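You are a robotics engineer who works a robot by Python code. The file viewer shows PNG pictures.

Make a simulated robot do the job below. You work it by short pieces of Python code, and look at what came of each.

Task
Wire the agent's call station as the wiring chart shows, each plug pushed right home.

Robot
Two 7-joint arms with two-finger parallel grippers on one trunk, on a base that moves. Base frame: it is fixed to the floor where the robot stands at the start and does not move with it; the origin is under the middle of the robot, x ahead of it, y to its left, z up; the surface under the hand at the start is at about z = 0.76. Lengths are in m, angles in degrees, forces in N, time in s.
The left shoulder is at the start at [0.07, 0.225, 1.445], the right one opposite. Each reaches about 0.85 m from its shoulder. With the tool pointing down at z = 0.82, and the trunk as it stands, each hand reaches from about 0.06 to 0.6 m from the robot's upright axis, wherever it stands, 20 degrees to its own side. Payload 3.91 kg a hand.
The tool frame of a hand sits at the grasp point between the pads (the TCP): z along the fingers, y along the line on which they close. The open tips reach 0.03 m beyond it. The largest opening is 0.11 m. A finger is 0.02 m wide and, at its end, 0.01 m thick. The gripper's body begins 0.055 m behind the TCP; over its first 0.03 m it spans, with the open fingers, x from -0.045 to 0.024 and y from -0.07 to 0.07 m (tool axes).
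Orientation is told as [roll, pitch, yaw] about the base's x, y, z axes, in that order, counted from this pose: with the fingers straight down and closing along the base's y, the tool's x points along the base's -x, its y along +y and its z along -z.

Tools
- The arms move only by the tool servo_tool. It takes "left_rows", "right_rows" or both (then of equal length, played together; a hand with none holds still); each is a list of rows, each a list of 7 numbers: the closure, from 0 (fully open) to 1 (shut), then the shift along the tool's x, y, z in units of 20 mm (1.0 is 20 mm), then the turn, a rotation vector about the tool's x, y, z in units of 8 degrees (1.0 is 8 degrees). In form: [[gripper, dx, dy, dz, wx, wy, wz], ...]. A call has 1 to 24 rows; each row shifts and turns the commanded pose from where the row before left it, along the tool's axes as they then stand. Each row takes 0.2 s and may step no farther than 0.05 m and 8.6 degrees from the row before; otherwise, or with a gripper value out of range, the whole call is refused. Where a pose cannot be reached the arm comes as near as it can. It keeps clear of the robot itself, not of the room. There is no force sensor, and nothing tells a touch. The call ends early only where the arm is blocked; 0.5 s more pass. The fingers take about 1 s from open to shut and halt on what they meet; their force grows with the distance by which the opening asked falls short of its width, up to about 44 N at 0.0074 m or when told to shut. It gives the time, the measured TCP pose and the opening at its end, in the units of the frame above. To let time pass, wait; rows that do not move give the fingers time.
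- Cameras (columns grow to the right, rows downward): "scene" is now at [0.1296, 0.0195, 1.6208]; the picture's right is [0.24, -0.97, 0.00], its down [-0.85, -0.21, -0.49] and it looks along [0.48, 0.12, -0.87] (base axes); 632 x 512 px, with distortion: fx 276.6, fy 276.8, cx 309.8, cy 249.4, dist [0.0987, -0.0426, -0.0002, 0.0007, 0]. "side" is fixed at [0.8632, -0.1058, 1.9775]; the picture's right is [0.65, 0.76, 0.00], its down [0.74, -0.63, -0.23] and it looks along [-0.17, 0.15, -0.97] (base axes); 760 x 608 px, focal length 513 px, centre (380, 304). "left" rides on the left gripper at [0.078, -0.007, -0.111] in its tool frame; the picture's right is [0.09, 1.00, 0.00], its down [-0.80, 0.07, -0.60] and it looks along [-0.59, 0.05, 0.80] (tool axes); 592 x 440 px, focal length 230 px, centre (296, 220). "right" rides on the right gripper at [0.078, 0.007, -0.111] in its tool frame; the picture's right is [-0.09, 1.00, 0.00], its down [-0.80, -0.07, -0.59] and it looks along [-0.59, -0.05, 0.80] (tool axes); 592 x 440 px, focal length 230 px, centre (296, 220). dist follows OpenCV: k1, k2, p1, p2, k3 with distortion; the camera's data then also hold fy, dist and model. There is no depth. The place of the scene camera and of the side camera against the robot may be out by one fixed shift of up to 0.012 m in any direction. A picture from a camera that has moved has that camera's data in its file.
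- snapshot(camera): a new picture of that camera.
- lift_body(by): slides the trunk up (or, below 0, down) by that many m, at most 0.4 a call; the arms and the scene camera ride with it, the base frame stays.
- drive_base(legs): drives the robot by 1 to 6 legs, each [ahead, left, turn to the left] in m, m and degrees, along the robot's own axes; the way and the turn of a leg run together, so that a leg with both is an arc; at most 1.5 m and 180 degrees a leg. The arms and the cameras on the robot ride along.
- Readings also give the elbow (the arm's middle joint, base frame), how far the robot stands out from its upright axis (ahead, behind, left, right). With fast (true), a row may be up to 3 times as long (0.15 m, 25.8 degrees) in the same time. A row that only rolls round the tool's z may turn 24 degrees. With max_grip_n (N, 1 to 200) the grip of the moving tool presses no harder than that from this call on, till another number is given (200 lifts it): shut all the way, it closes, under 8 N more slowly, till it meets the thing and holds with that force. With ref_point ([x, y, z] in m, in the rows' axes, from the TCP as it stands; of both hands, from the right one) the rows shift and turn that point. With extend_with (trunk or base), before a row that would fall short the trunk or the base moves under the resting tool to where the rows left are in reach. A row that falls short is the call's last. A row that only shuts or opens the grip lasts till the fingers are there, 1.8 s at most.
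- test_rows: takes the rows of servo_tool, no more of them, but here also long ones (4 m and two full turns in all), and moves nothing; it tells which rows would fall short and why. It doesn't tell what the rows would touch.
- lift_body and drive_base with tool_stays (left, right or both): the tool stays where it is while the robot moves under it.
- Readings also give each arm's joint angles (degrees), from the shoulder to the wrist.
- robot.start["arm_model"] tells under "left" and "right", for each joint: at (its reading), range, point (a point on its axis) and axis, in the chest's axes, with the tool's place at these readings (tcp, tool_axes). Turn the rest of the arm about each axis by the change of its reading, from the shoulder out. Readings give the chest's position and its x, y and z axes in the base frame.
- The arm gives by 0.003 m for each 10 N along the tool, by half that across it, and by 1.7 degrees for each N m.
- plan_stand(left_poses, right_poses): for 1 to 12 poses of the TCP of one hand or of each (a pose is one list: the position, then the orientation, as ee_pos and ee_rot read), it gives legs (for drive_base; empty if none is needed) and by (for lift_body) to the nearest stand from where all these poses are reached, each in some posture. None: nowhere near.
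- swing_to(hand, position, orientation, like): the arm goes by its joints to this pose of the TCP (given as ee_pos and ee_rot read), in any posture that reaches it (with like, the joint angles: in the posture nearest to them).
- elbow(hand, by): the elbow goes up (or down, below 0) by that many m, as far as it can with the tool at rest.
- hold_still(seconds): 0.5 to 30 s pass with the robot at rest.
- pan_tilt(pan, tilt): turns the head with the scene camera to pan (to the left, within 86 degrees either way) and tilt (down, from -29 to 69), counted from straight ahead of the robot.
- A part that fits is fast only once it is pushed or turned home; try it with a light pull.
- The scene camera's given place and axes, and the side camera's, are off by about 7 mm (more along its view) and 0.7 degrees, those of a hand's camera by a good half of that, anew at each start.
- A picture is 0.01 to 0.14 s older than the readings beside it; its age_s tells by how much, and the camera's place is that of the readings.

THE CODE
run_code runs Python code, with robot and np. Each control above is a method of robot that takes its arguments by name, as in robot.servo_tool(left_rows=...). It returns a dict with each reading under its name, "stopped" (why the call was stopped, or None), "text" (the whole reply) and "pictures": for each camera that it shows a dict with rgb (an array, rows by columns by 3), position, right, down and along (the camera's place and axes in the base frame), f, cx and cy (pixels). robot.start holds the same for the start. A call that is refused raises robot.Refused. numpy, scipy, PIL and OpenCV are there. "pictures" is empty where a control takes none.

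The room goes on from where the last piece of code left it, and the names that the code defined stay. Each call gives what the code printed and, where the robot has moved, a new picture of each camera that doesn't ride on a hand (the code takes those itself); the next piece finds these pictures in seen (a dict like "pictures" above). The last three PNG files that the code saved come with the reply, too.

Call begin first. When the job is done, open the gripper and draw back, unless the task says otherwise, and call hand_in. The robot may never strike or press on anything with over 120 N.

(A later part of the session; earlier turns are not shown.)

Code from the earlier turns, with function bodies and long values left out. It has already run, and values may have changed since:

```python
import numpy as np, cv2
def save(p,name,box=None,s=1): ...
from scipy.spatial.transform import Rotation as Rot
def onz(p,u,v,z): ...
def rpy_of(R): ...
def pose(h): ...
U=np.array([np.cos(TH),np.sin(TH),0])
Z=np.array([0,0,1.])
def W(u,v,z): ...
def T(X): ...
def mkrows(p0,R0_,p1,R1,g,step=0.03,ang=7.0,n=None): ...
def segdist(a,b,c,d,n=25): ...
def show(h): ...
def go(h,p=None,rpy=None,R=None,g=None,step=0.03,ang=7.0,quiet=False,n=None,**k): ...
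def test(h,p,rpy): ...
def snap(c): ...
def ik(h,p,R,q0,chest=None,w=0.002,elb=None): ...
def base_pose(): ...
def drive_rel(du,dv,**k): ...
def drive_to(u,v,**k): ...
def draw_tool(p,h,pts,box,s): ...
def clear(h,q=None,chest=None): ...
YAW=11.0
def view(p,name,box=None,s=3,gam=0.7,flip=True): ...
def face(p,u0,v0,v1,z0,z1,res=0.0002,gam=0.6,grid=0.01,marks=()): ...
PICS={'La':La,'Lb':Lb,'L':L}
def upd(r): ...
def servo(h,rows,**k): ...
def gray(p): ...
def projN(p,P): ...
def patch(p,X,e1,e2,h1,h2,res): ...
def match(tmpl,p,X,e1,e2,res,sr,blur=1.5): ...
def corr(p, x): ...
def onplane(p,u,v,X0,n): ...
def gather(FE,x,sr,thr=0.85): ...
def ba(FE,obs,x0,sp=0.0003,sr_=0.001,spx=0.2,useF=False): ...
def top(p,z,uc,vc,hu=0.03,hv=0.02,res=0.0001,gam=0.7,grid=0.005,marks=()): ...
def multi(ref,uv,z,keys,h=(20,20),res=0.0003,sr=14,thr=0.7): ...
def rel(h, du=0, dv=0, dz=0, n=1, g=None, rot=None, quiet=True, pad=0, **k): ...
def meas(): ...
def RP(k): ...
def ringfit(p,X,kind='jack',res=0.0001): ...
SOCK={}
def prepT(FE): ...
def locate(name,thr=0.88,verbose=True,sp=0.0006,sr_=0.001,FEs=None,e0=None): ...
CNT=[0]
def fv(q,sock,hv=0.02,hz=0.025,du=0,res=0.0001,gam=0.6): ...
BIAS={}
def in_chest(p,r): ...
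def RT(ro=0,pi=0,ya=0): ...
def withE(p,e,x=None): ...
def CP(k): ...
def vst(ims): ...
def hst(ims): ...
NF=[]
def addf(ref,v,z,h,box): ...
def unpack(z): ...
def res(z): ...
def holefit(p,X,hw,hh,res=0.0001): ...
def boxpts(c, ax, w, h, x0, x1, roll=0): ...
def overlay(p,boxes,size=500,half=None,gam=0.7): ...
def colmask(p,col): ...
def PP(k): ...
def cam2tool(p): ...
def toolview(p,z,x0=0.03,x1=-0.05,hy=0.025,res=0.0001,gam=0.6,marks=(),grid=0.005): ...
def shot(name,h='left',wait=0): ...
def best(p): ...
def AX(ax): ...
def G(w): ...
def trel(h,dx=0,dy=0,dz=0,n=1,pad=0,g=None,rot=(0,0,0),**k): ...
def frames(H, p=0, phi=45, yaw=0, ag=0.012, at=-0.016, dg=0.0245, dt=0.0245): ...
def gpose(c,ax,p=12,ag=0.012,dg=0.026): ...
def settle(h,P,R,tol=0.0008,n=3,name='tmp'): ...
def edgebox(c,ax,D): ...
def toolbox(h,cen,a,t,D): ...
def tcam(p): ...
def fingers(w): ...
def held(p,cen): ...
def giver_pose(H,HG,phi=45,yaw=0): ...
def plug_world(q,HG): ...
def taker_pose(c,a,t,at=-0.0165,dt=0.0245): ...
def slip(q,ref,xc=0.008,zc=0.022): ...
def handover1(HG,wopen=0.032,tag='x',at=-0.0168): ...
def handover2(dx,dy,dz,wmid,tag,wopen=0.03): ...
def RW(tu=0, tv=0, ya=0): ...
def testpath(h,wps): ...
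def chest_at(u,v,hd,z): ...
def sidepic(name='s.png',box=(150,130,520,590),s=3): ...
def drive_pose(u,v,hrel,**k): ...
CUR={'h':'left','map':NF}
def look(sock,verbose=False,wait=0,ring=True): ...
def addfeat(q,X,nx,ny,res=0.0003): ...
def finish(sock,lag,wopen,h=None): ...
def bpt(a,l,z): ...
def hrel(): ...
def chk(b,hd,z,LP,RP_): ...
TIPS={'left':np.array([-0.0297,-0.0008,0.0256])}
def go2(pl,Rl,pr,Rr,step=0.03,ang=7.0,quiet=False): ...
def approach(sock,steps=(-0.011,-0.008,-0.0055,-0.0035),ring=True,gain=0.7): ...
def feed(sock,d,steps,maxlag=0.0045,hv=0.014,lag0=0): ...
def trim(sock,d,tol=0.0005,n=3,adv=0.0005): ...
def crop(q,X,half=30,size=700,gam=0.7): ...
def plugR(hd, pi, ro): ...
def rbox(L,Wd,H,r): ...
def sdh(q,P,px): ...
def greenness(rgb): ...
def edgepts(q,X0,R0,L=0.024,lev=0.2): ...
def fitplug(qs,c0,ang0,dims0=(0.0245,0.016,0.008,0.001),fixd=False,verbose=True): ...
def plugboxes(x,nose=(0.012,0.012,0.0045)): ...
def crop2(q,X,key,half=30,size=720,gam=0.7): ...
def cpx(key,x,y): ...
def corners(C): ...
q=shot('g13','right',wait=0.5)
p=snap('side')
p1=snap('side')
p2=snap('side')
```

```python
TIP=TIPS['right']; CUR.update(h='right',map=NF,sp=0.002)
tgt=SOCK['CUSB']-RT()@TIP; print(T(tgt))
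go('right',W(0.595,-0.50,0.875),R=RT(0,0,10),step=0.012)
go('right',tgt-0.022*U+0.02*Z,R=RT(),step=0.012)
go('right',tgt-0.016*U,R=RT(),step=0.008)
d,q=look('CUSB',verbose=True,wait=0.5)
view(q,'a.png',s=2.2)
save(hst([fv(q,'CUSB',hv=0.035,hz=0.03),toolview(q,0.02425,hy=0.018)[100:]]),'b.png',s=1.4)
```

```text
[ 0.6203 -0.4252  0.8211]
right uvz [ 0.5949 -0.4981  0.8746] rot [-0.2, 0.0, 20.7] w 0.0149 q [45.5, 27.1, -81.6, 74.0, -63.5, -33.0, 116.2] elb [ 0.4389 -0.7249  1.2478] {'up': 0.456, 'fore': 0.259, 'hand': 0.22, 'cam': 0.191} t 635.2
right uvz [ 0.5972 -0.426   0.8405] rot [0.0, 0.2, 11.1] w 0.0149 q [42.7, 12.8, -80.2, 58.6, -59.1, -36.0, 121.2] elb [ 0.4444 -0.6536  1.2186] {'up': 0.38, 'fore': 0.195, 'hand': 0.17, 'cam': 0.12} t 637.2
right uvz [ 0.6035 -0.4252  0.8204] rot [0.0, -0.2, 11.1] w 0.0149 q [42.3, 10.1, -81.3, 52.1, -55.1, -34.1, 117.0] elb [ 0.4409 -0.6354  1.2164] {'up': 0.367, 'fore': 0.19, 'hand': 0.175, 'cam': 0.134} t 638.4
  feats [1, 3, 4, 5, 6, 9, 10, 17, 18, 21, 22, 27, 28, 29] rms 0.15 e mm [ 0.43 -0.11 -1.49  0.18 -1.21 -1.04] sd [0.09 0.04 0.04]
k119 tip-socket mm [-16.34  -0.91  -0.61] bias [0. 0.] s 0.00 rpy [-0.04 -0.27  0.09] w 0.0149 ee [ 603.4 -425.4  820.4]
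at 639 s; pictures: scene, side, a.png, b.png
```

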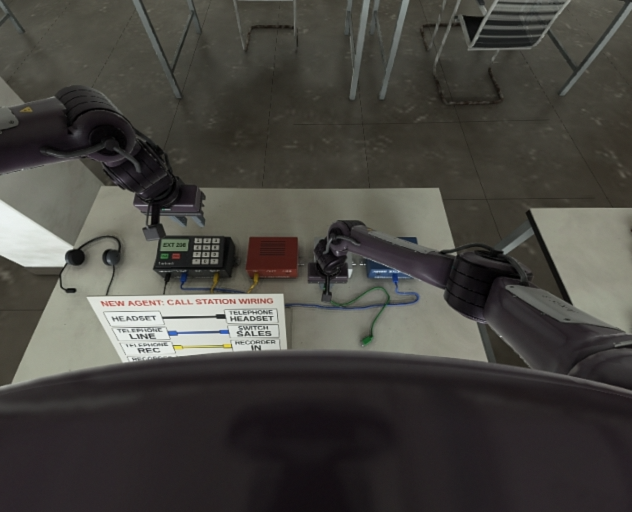

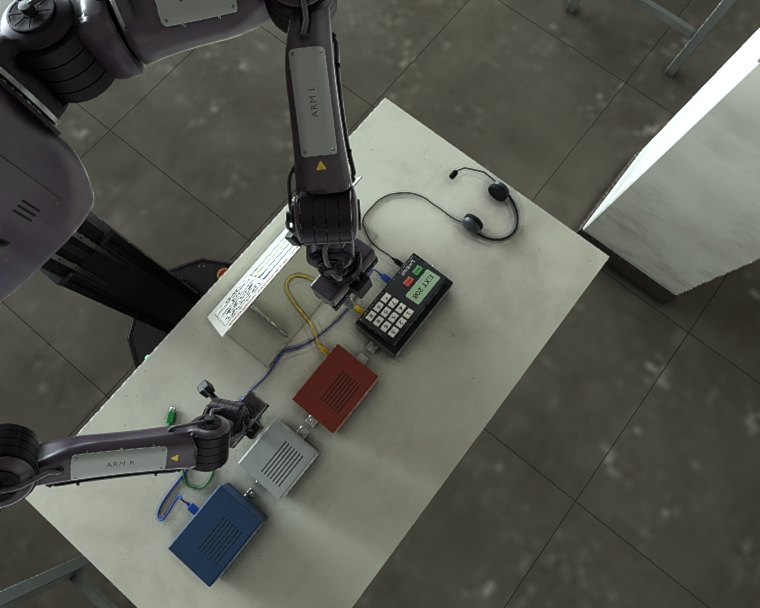

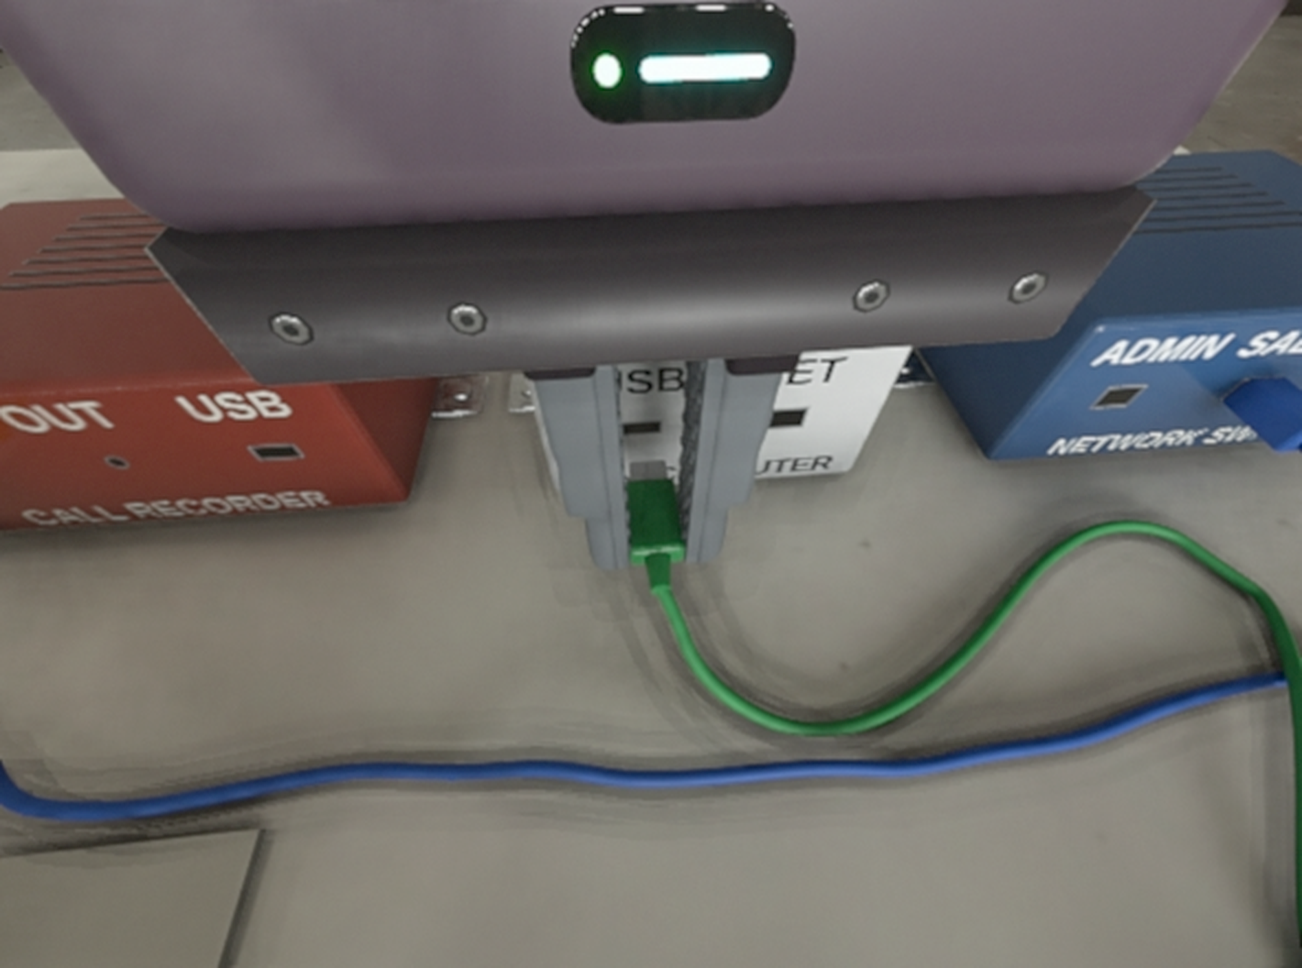

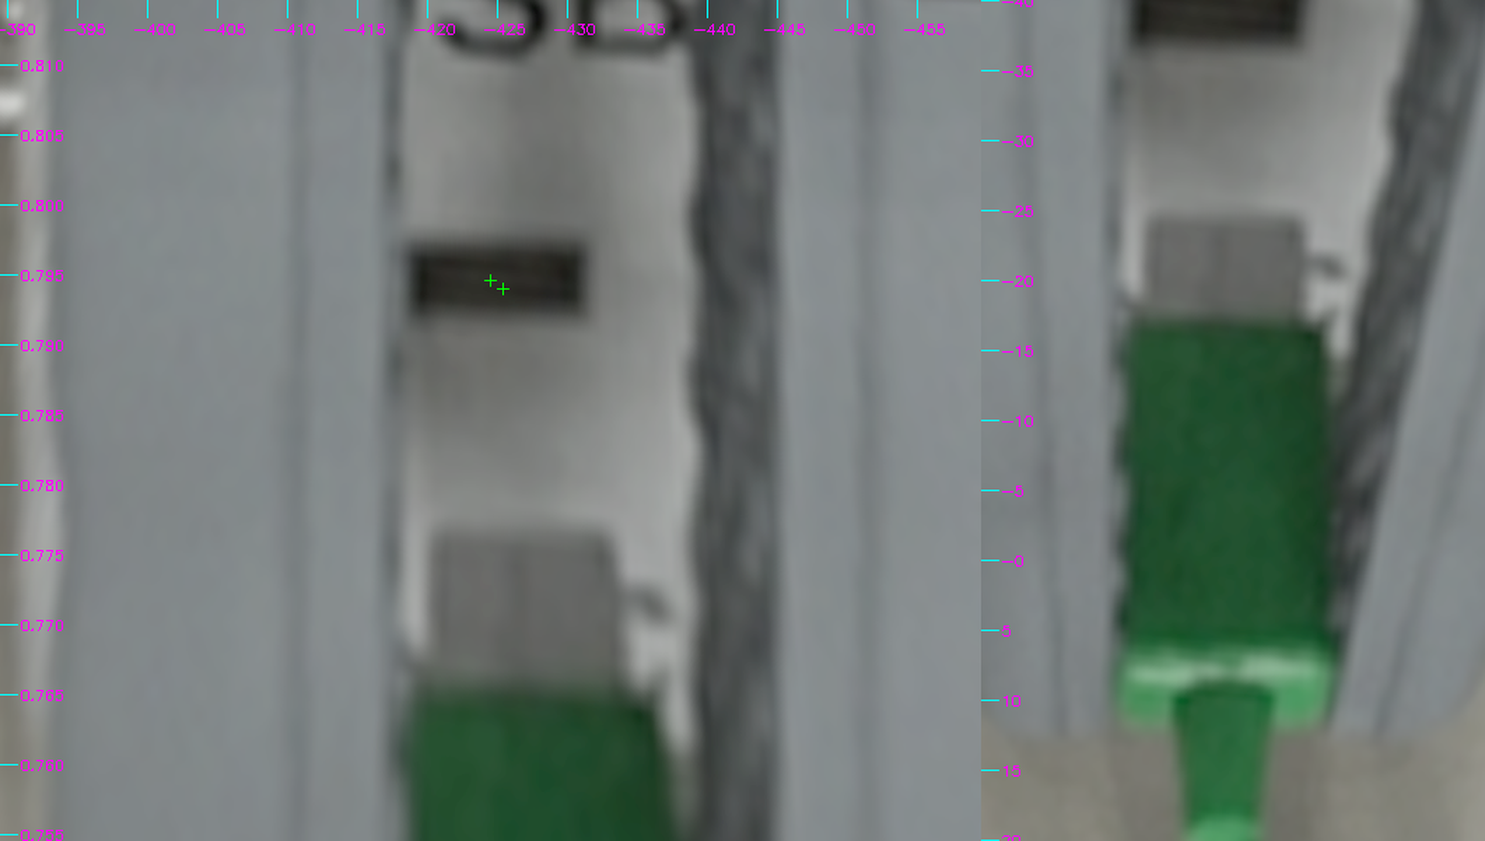

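```python
TIP=np.array([-0.0248,0.0006,0.0265]); BIAS['CUSB']=np.array([0,-0.0003,0])
d,q=approach('CUSB',steps=(-0.011,-0.0075,-0.0045,-0.0025),ring=False)
d=trim('CUSB',d,adv=0.0002,tol=0.0004)
GREF=PICS['k%d'%CNT[0]]; q=RP('k%d'%CNT[0])
save(fv(q,'CUSB',hv=0.018,hz=0.02),'b.png',s=2)
```

```text
k120 tip-socket mm [-15.84  -0.7   -0.61] bias [-0.3  0. ] s 0.00 rpy [-0.04 -0.27  0.09] w 0.0149 ee [ 603.4 -425.4  820.4]
k121 tip-socket mm [-11.08  -0.78   0.44] bias [-0.3  0. ] s 0.00 rpy [-0.02 -0.25  0.14] w 0.0149 ee [ 608.8 -425.7  821.8]
k122 tip-socket mm [-7.5   0.56 -0.37] bias [-0.3  0. ] s 0.00 rpy [-0.02 -0.23  0.08] w 0.0149 ee [ 612.  -425.5  821. ]
k123 tip-socket mm [-4.41  0.55  0.55] bias [-0.3  0. ] s 0.00 rpy [-0.02 -0.31  0.11] w 0.0149 ee [ 615.4 -425.2  821.4]
k124 tip-socket mm [-2.8  -0.75  0.52] bias [-0.3  0. ] s 0.00 rpy [-0.02 -0.22  0.13] w 0.0149 ee [ 616.5 -425.7  821.6]
k125 tip-socket mm [-2.53 -0.61 -0.39] bias [-0.3  0. ] s 0.00 rpy [-0.03 -0.23  0.11] w 0.0149 ee [ 617.  -426.5  820.4]
k126 tip-socket mm [-2.18  0.62 -0.29] bias [-0.3  0. ] s 0.00 rpy [-0.03 -0.21  0.12] w 0.0149 ee [ 618.8 -424.9  821.1]
k127 tip-socket mm [-1.95 -0.55 -0.25] bias [-0.3  0. ] s 0.00 rpy [-0.03 -0.25  0.11] w 0.0149 ee [ 618.5 -425.9  820.6]
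at 644 s; pictures: scene, side, b.png
```

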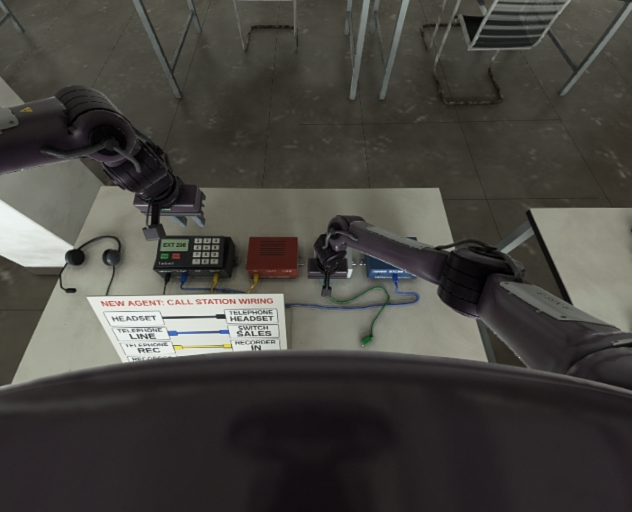

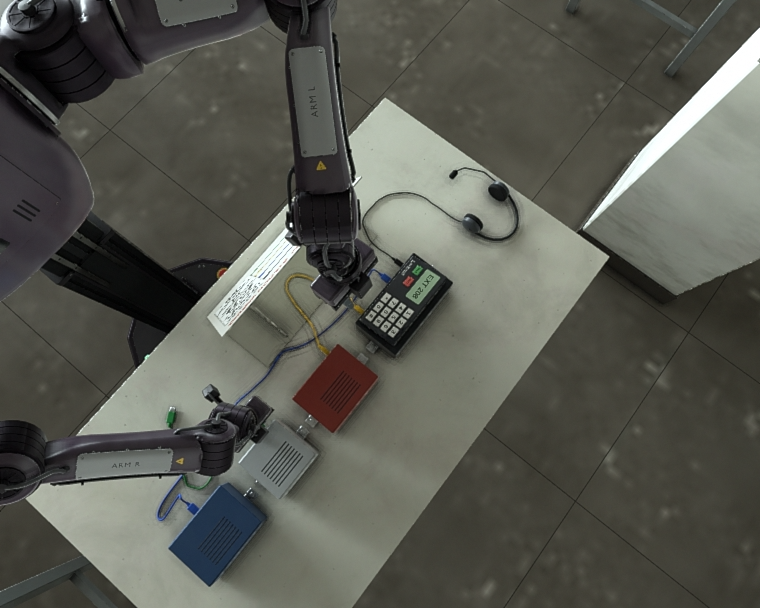

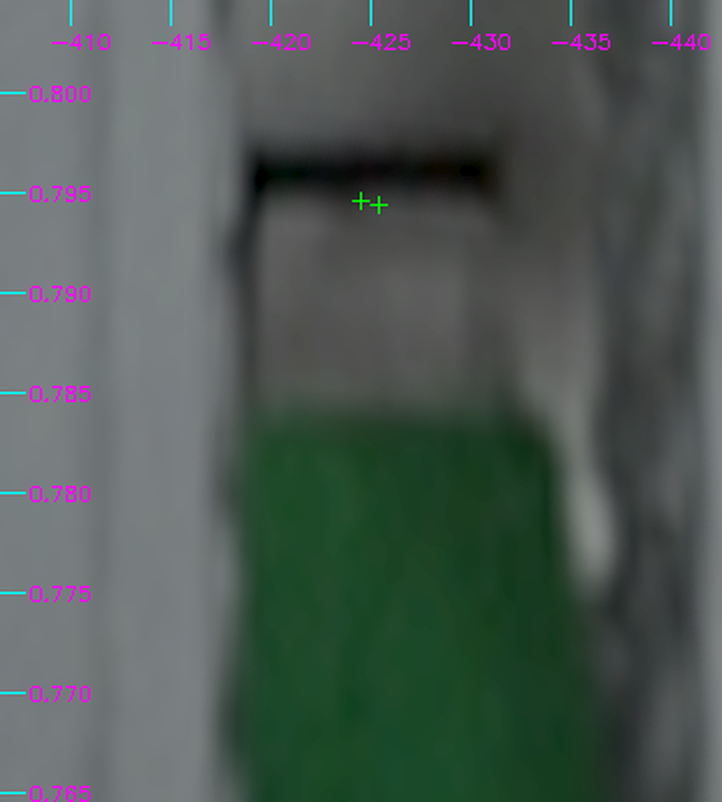

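```python
rel('right',0.001,0.0002,0.0002,n=2,pad=1); d,q=look('CUSB',ring=False)
d,q,lag=feed('CUSB',d,[.0012,.0012,.0012,.0015,.002],maxlag=.0018)
```

```text
k128 tip-socket mm [-1.23 -0.58  0.67] bias [-0.3  0. ] s 0.00 rpy [-0.02 -0.18  0.15] w 0.0149 ee [ 618.4 -426.4  823.7]
k129 tip-socket mm [-0.47 -0.23  0.7 ] bias [-0.3  0. ] s 0.00 rpy [-0.1  -0.22  0.08] w 0.0149 ee [ 619.1 -426.6  821.7]
      lag 0.4 slip (array([-0.  ,  0.01]), 1.0)
k130 tip-socket mm [0.22 0.08 0.71] bias [-0.3  0. ] s 0.00 rpy [-0.09 -0.14  0.09] w 0.0149 ee [ 620.3 -423.8  821.7]
      lag 1.0 slip (array([0.01, 0.02]), 1.0)
k131 tip-socket mm [0.77 0.18 0.68] bias [-0.3  0. ] s 0.00 rpy [-0.04 -0.01  0.16] w 0.0149 ee [ 620.9 -423.7  821.8]
      lag 1.6 slip (array([0.01, 0.01]), 1.0)
k132 tip-socket mm [1.17 0.19 0.71] bias [-0.3  0. ] s 0.00 rpy [-0.01  0.07  0.19] w 0.0149 ee [ 621.5 -426.   822.2]
      lag 2.7 slip (array([0.02, 0.03]), 1.0)
at 648 s; pictures: scene, side, a.png
```

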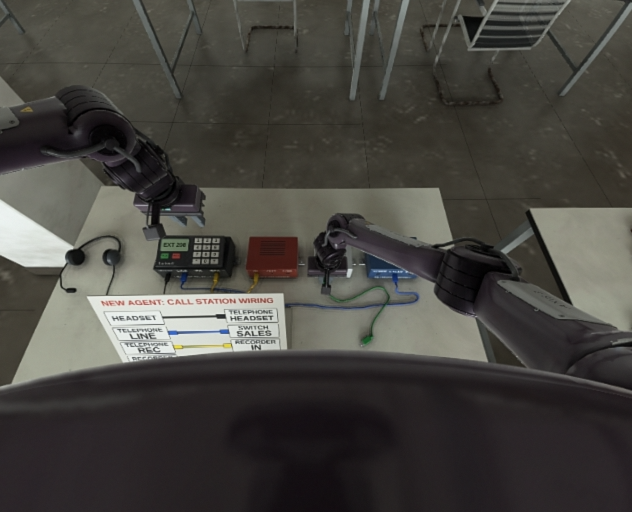

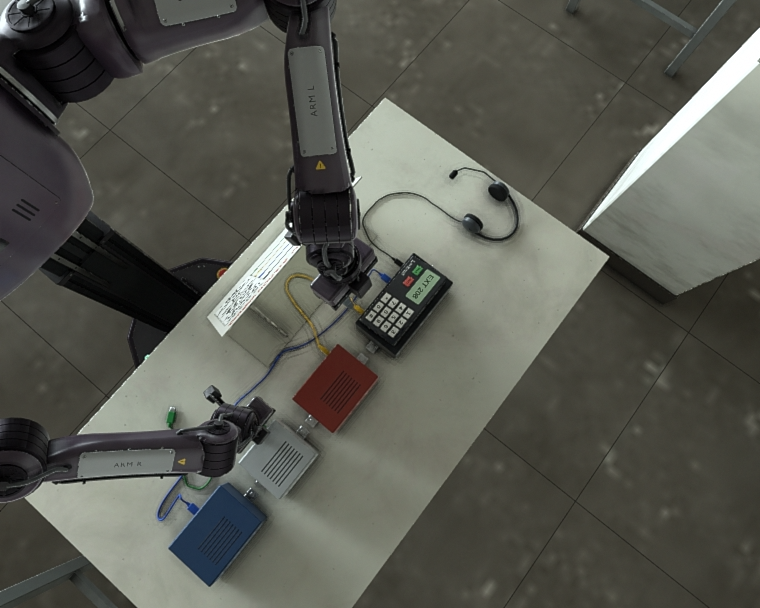

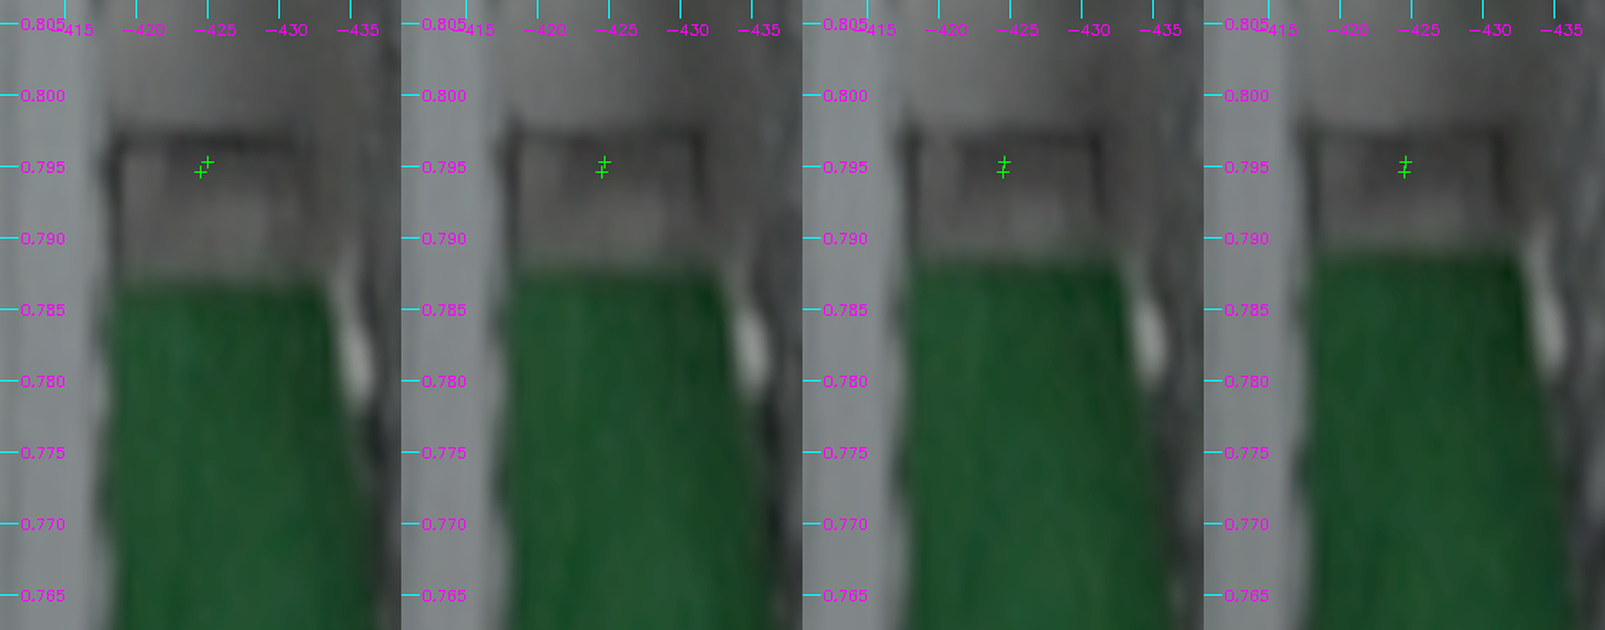

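```python
d0=d; rel('right',0.0005,0.0005,0.0002,n=1,pad=1); d,q=look('CUSB',ring=False); lag+=0.0005-(d[0]-d0[0])
d,q,lag=feed('CUSB',d,[.0015]*4,maxlag=.005,lag0=lag)
```

```text
k133 tip-socket mm [1.17 0.19 0.7 ] bias [-0.3  0. ] s 0.00 rpy [-0.01  0.11  0.2 ] w 0.0149 ee [ 621.5 -426.   822.2]
k134 tip-socket mm [1.94 0.2  0.71] bias [-0.3  0. ] s 0.00 rpy [-0.03  0.18  0.19] w 0.0149 ee [ 622.2 -425.8  821.3]
      lag 3.9 slip (array([0.01, 0.01]), 1.0)
k135 tip-socket mm [2.56 0.19 0.69] bias [-0.3  0. ] s 0.00 rpy [-0.03  0.34  0.22] w 0.0149 ee [ 622.  -425.6  822.9]
      lag 4.8 slip (array([0.01, 0.04]), 1.0)
k136 tip-socket mm [3.06 0.3  0.67] bias [-0.3  0. ] s 0.00 rpy [-0.09  0.48  0.23] w 0.0149 ee [ 622.8 -425.2  821.3]
      lag 5.8 slip (array([0.01, 0.02]), 1.0)
at 650 s; pictures: scene, side, a.png
```

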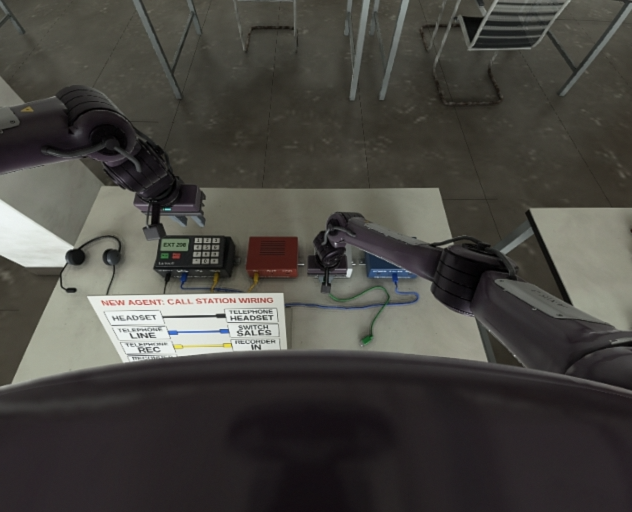

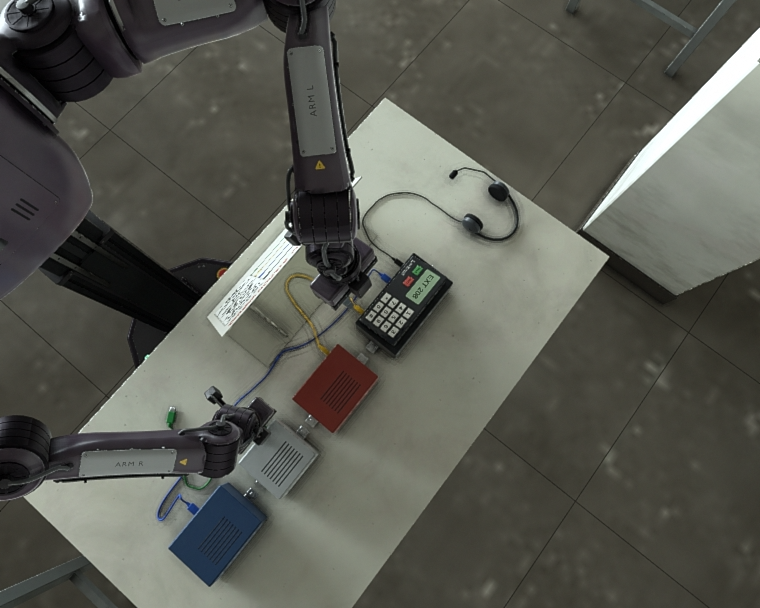

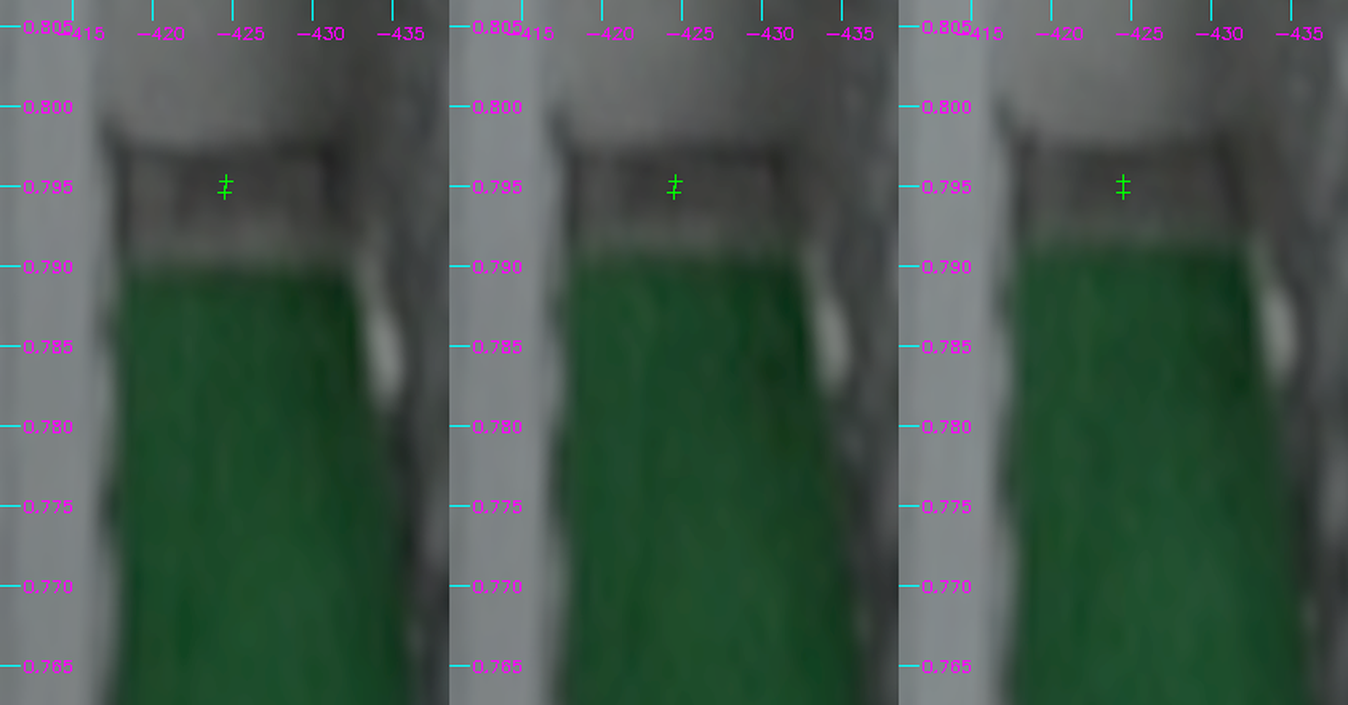

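```python
d,q,lag=feed('CUSB',d,[.0015]*7,maxlag=.0088,lag0=lag)
```

```text
k137 tip-socket mm [3.61 0.28 0.67] bias [-0.3  0. ] s 0.00 rpy [-0.11  0.61  0.28] w 0.0149 ee [ 623.3 -425.2  821.3]
      lag 6.8 slip (array([0.02, 0.03]), 1.0)
k138 tip-socket mm [6.62 0.25 0.63] bias [-0.3  0. ] s 0.00 rpy [-0.12  0.39  0.25] w 0.0149 ee [ 626.9 -426.   822.1]
      lag 5.3 slip (array([ 0.01, -0.01]), 1.0)
k139 tip-socket mm [7.63 0.23 0.63] bias [-0.3  0. ] s 0.00 rpy [-0.09  0.43  0.28] w 0.0149 ee [ 627.7 -424.3  822.6]
      lag 5.7 slip (array([ 0.02, -0.01]), 1.0)
k140 tip-socket mm [7.66 0.21 0.62] bias [-0.3  0. ] s 0.00 rpy [-0.04  0.41  0.26] w 0.0149 ee [ 627.7 -424.3  822.5]
      lag 7.2 slip (array([0.02, 0.01]), 1.0)
k141 tip-socket mm [7.69 0.24 0.63] bias [-0.3  0. ] s 0.00 rpy [-0.11  0.66  0.26] w 0.0149 ee [ 627.9 -424.2  822.6]
      lag 8.7 slip (array([0.02, 0.  ]), 1.0)
k142 tip-socket mm [7.72 0.25 0.59] bias [-0.3  0. ] s 0.00 rpy [-0.16  0.85  0.26] w 0.0149 ee [ 628.  -424.2  822.7]
      lag 10.2 slip (array([0.02, 0.02]), 1.0)
at 654 s; pictures: scene, side, a.png
```

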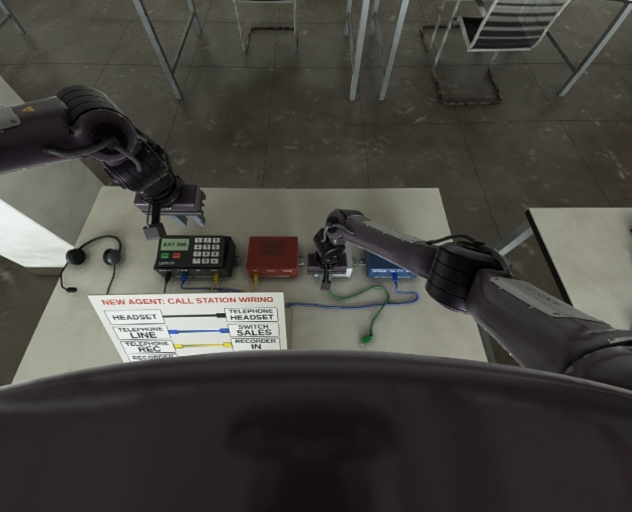

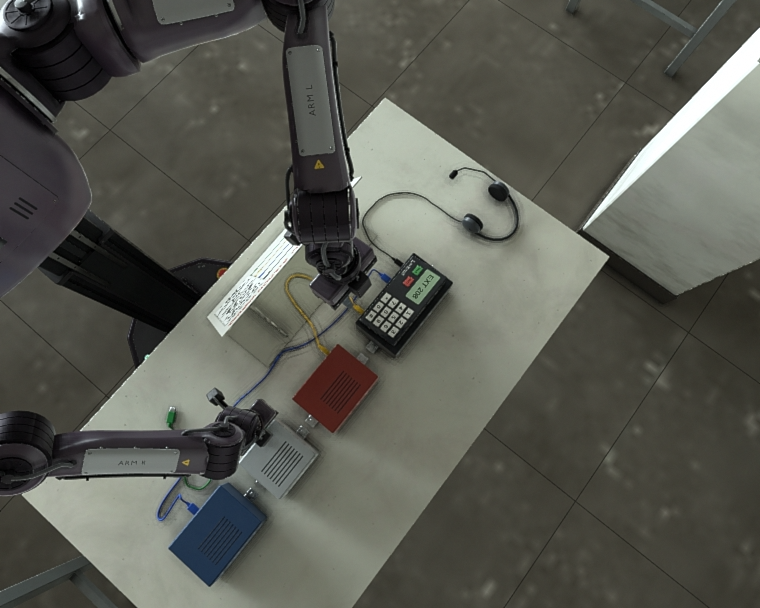

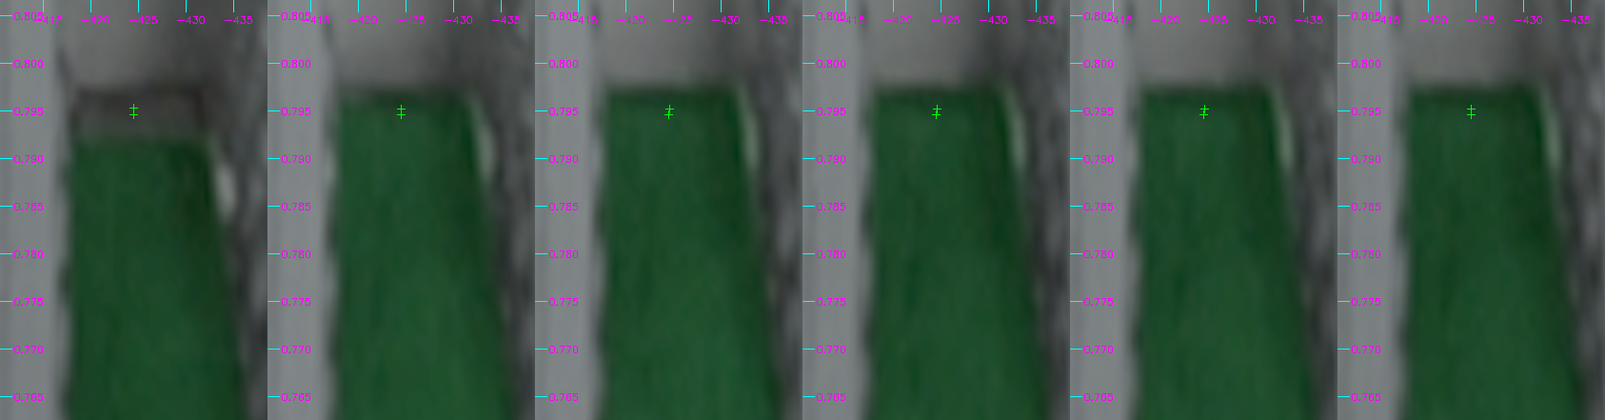

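```python
GREF1=GREF
q=finish('CUSB',lag-0.001,0.034)
view(q,'a.png',s=2.2)
save(top(q,0.7946+0.004,0.632,-0.4248,hu=0.03,hv=0.025),'b.png',s=1.5)
```

```text
k143 tip-socket mm [7.67 0.26 0.7 ] bias [-0.3  0. ] s 0.00 rpy [-0.06 -0.17  0.01] w 0.0149 ee [ 627.5 -424.1  822.3]
k144 tip-socket mm [7.64 0.25 0.75] bias [-0.3  0. ] s 0.00 rpy [-0.05 -0.54 -0.01] w 0.0149 ee [ 627.3 -424.2  822.2]
   pull: moved -0.03 (array([0.  , 0.03]), 1.0)
k145 tip-socket mm [7.63 0.26 0.72] bias [-0.3  0. ] s 0.00 rpy [-0.03 -0.21  0.1 ] w 0.0149 ee [ 627.5 -424.2  822.3]
right uvz [ 0.6114 -0.4249  0.8483] rot [0.0, -0.1, 11.1] w 0.0337 q [44.6, 11.6, -80.5, 56.5, -60.0, -34.8, 121.3] elb [ 0.4509 -0.6453  1.2266] {'up': 0.379, 'fore': 0.204, 'hand': 0.177, 'cam': 0.117} t 660.5
  feats [1, 2, 3, 12, 17, 18, 21, 22, 23] rms 0.10 e mm [-0.09 -0.44 -0.12 -0.41 -2.05 -0.59] sd [0.11 0.05 0.04]
at 661 s; pictures: scene, side, a.png, b.png
```

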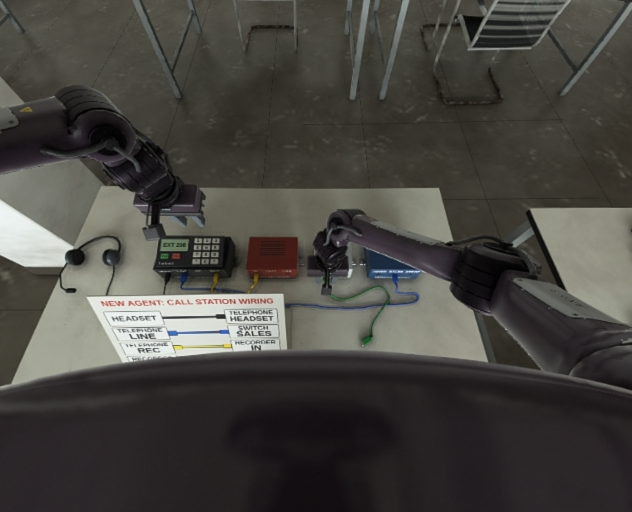

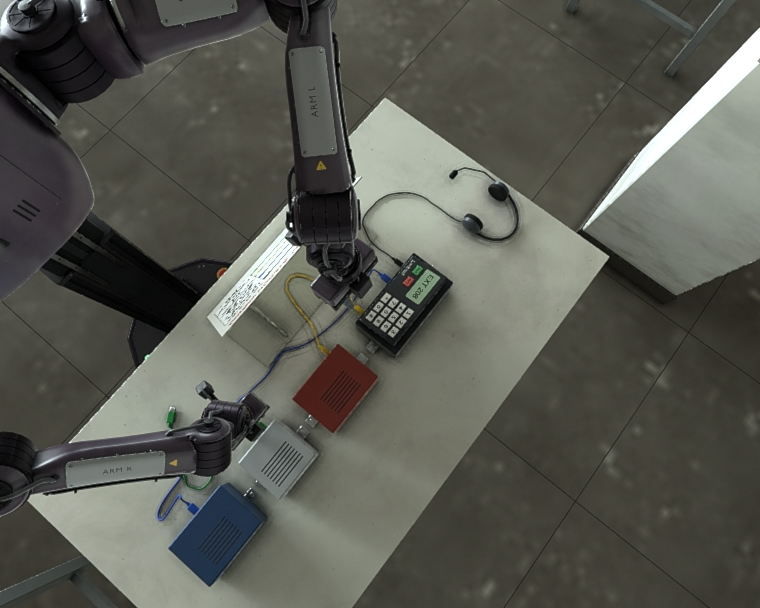

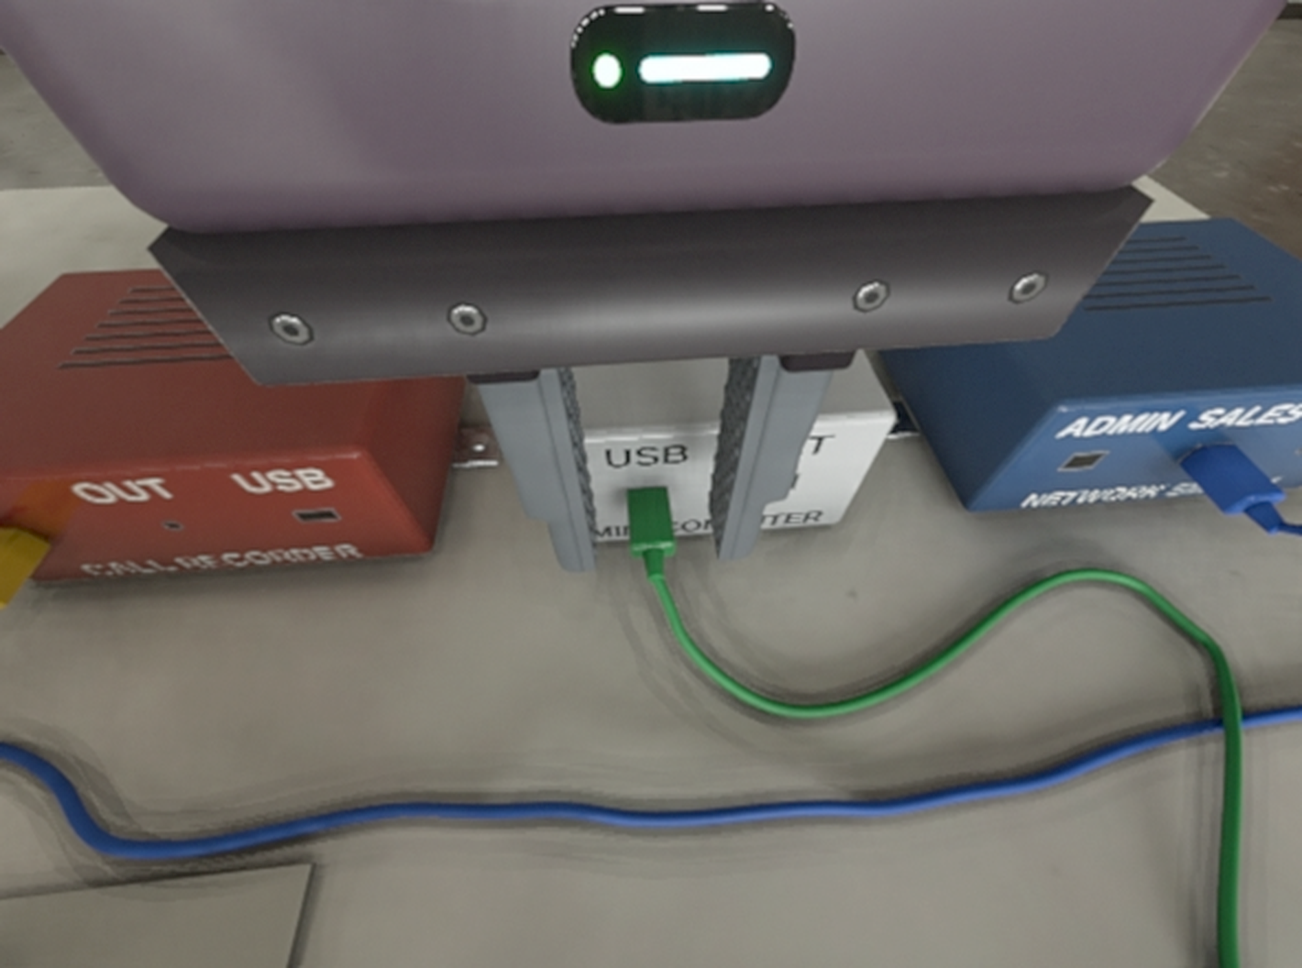

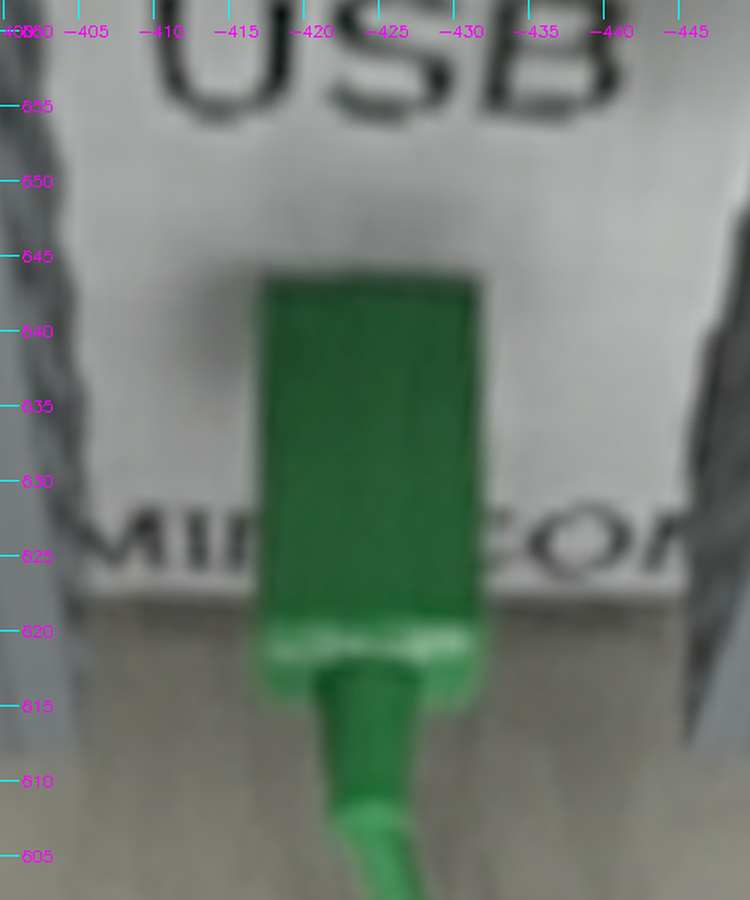

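```python
go('right',W(0.60,-0.46,0.89),R=RT(),step=0.02)
c2=onz(seen['side'],172,414,0.768); print(T(c2))
go('right',W(0.47,-0.55,0.835),R=RT(0,0,35),g=G(0.05),step=0.025,ang=8)
q3=shot('h1','right',wait=0.5)
go('right',W(0.448,-0.548,0.828),R=RT(0,0,125),step=0.02,ang=8)
q2=shot('h2','right',wait=0.5)
view(q2,'a.png',s=2)
save(hst([top(q,0.768,0.445,-0.54,hu=0.035,hv=0.035) for q in (q3,q2)]),'b.png')
```

```text
right uvz [ 0.5975 -0.4608  0.8896] rot [0.0, -0.1, 11.1] w 0.0337 q [44.5, 21.8, -76.9, 72.6, -68.1, -37.3, 128.2] elb [ 0.4411 -0.697   1.2381] {'up': 0.429, 'fore': 0.241, 'hand': 0.189, 'cam': 0.135} t 662.1
[ 0.4363 -0.5472  0.768 ]
right uvz [ 0.4726 -0.5506  0.8364] rot [0.0, 0.2, 45.6] w 0.0496 q [38.5, 42.0, -93.6, 91.8, -47.5, -36.9, 91.7] elb [ 0.3853 -0.7908  1.2512] {'up': 0.517, 'fore': 0.266, 'hand': 0.249, 'cam': 0.3} t 664.0
right uvz [ 0.448  -0.5478  0.826 ] rot [-0.2, 0.1, 136.3] w 0.0496 q [54.8, 36.6, -121.1, 94.3, -37.0, -31.3, 15.1] elb [ 0.4401 -0.7728  1.2845] {'up': 0.509, 'fore': 0.252, 'hand': 0.241, 'cam': 0.304} t 667.3
at 668 s; pictures: scene, side, a.png, b.png
```

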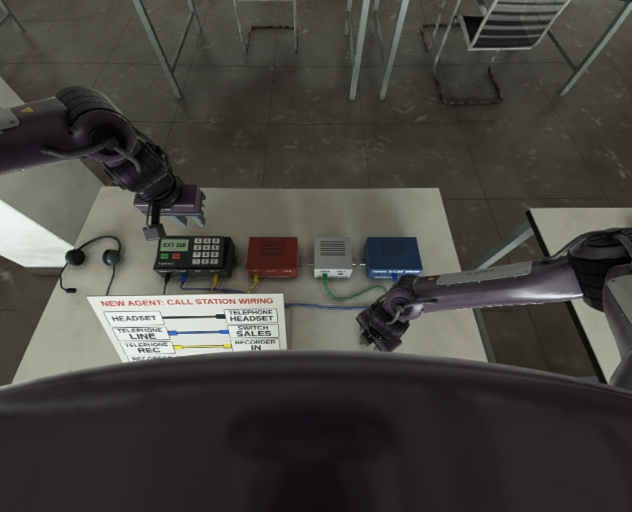

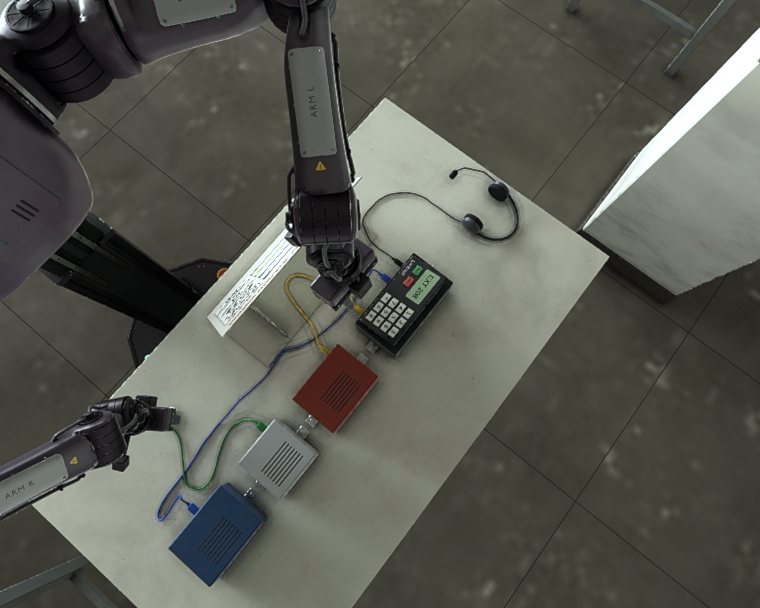

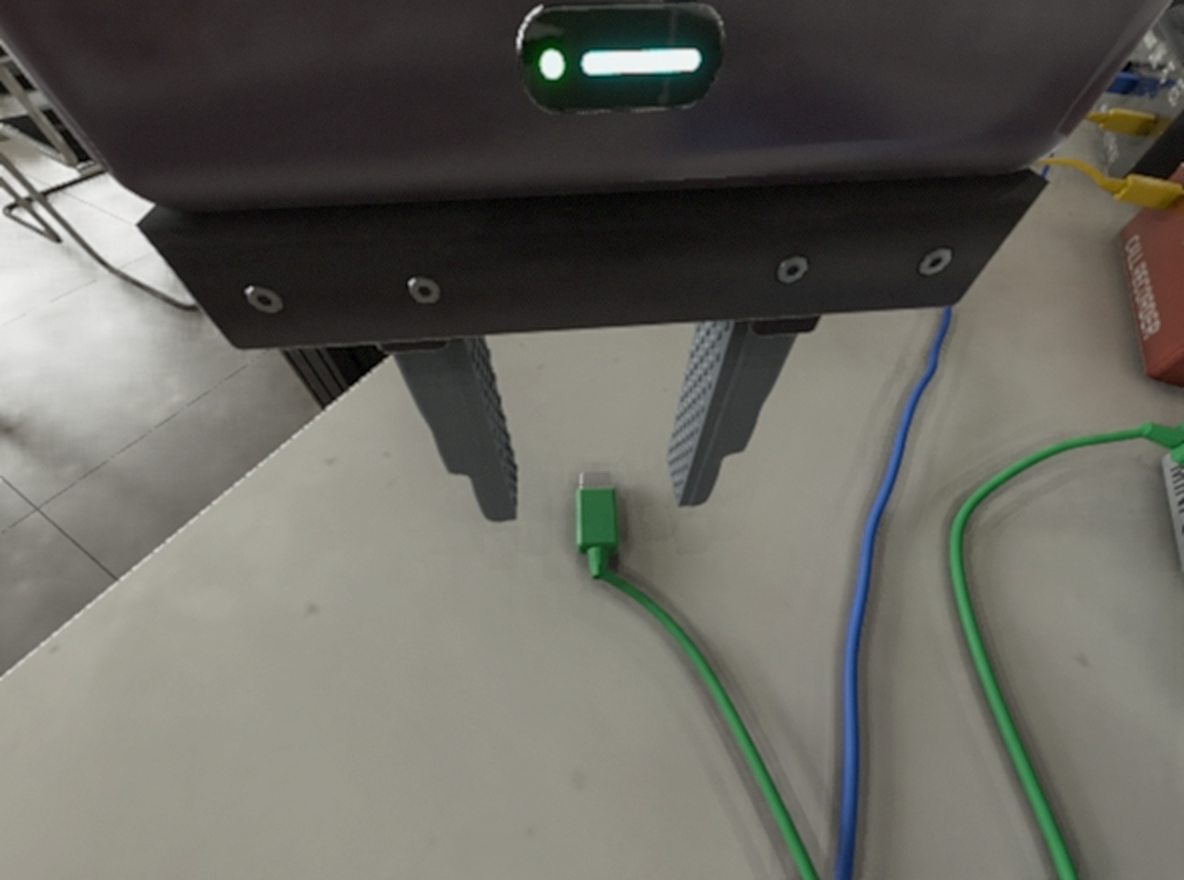

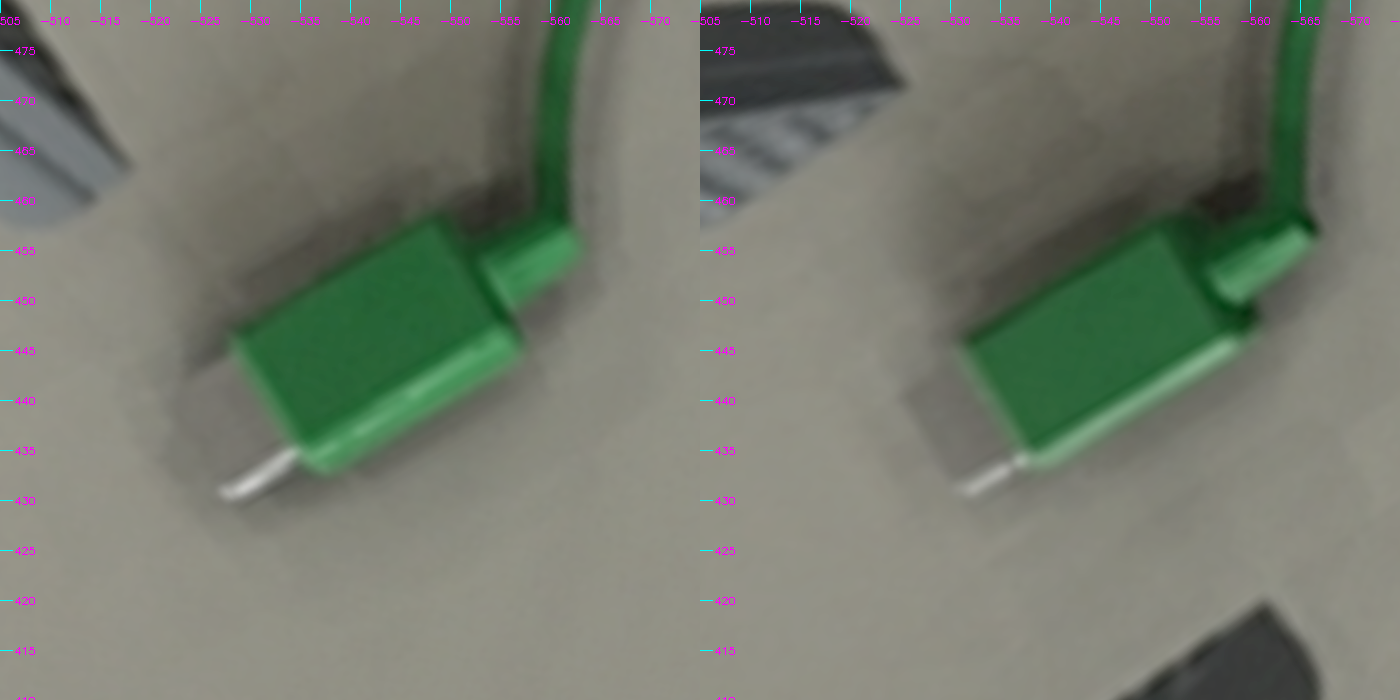

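```python
a,s=AX(121); cF=W(0.440,-0.5342,0.768)
Pg=cF-0.016*a-0.0007*s; Pg[2]=0.806
go('right',Pg,R=RT(0,0,121),g=G(0.030),step=0.008)
q=shot('h3','right',wait=0.5)
P,R=best(q); zt=P[2]-0.768; print(T(P),rpy_of(Rot.from_euler('z',-YAW,degrees=True).as_matrix()@R))
save(hst([toolview(q,zt,hy=0.022),toolview(CP('g5'),0.0405,hy=0.022)]),'b.png',s=1.4); print(zt)
```

```text
right uvz [ 0.4467 -0.5468  0.806 ] rot [0.3, -0.4, 132.1] w 0.0296 q [51.9, 34.9, -119.8, 89.3, -35.6, -29.5, 16.9] elb [ 0.4379 -0.7643  1.2711] {'up': 0.5, 'fore': 0.249, 'hand': 0.242, 'cam': 0.314} t 668.7
[ 0.4469 -0.5474  0.8065] [  0.2027  -0.4323 121.0561]
0.0384800930456205
at 669 s; pictures: scene, side, b.png
```

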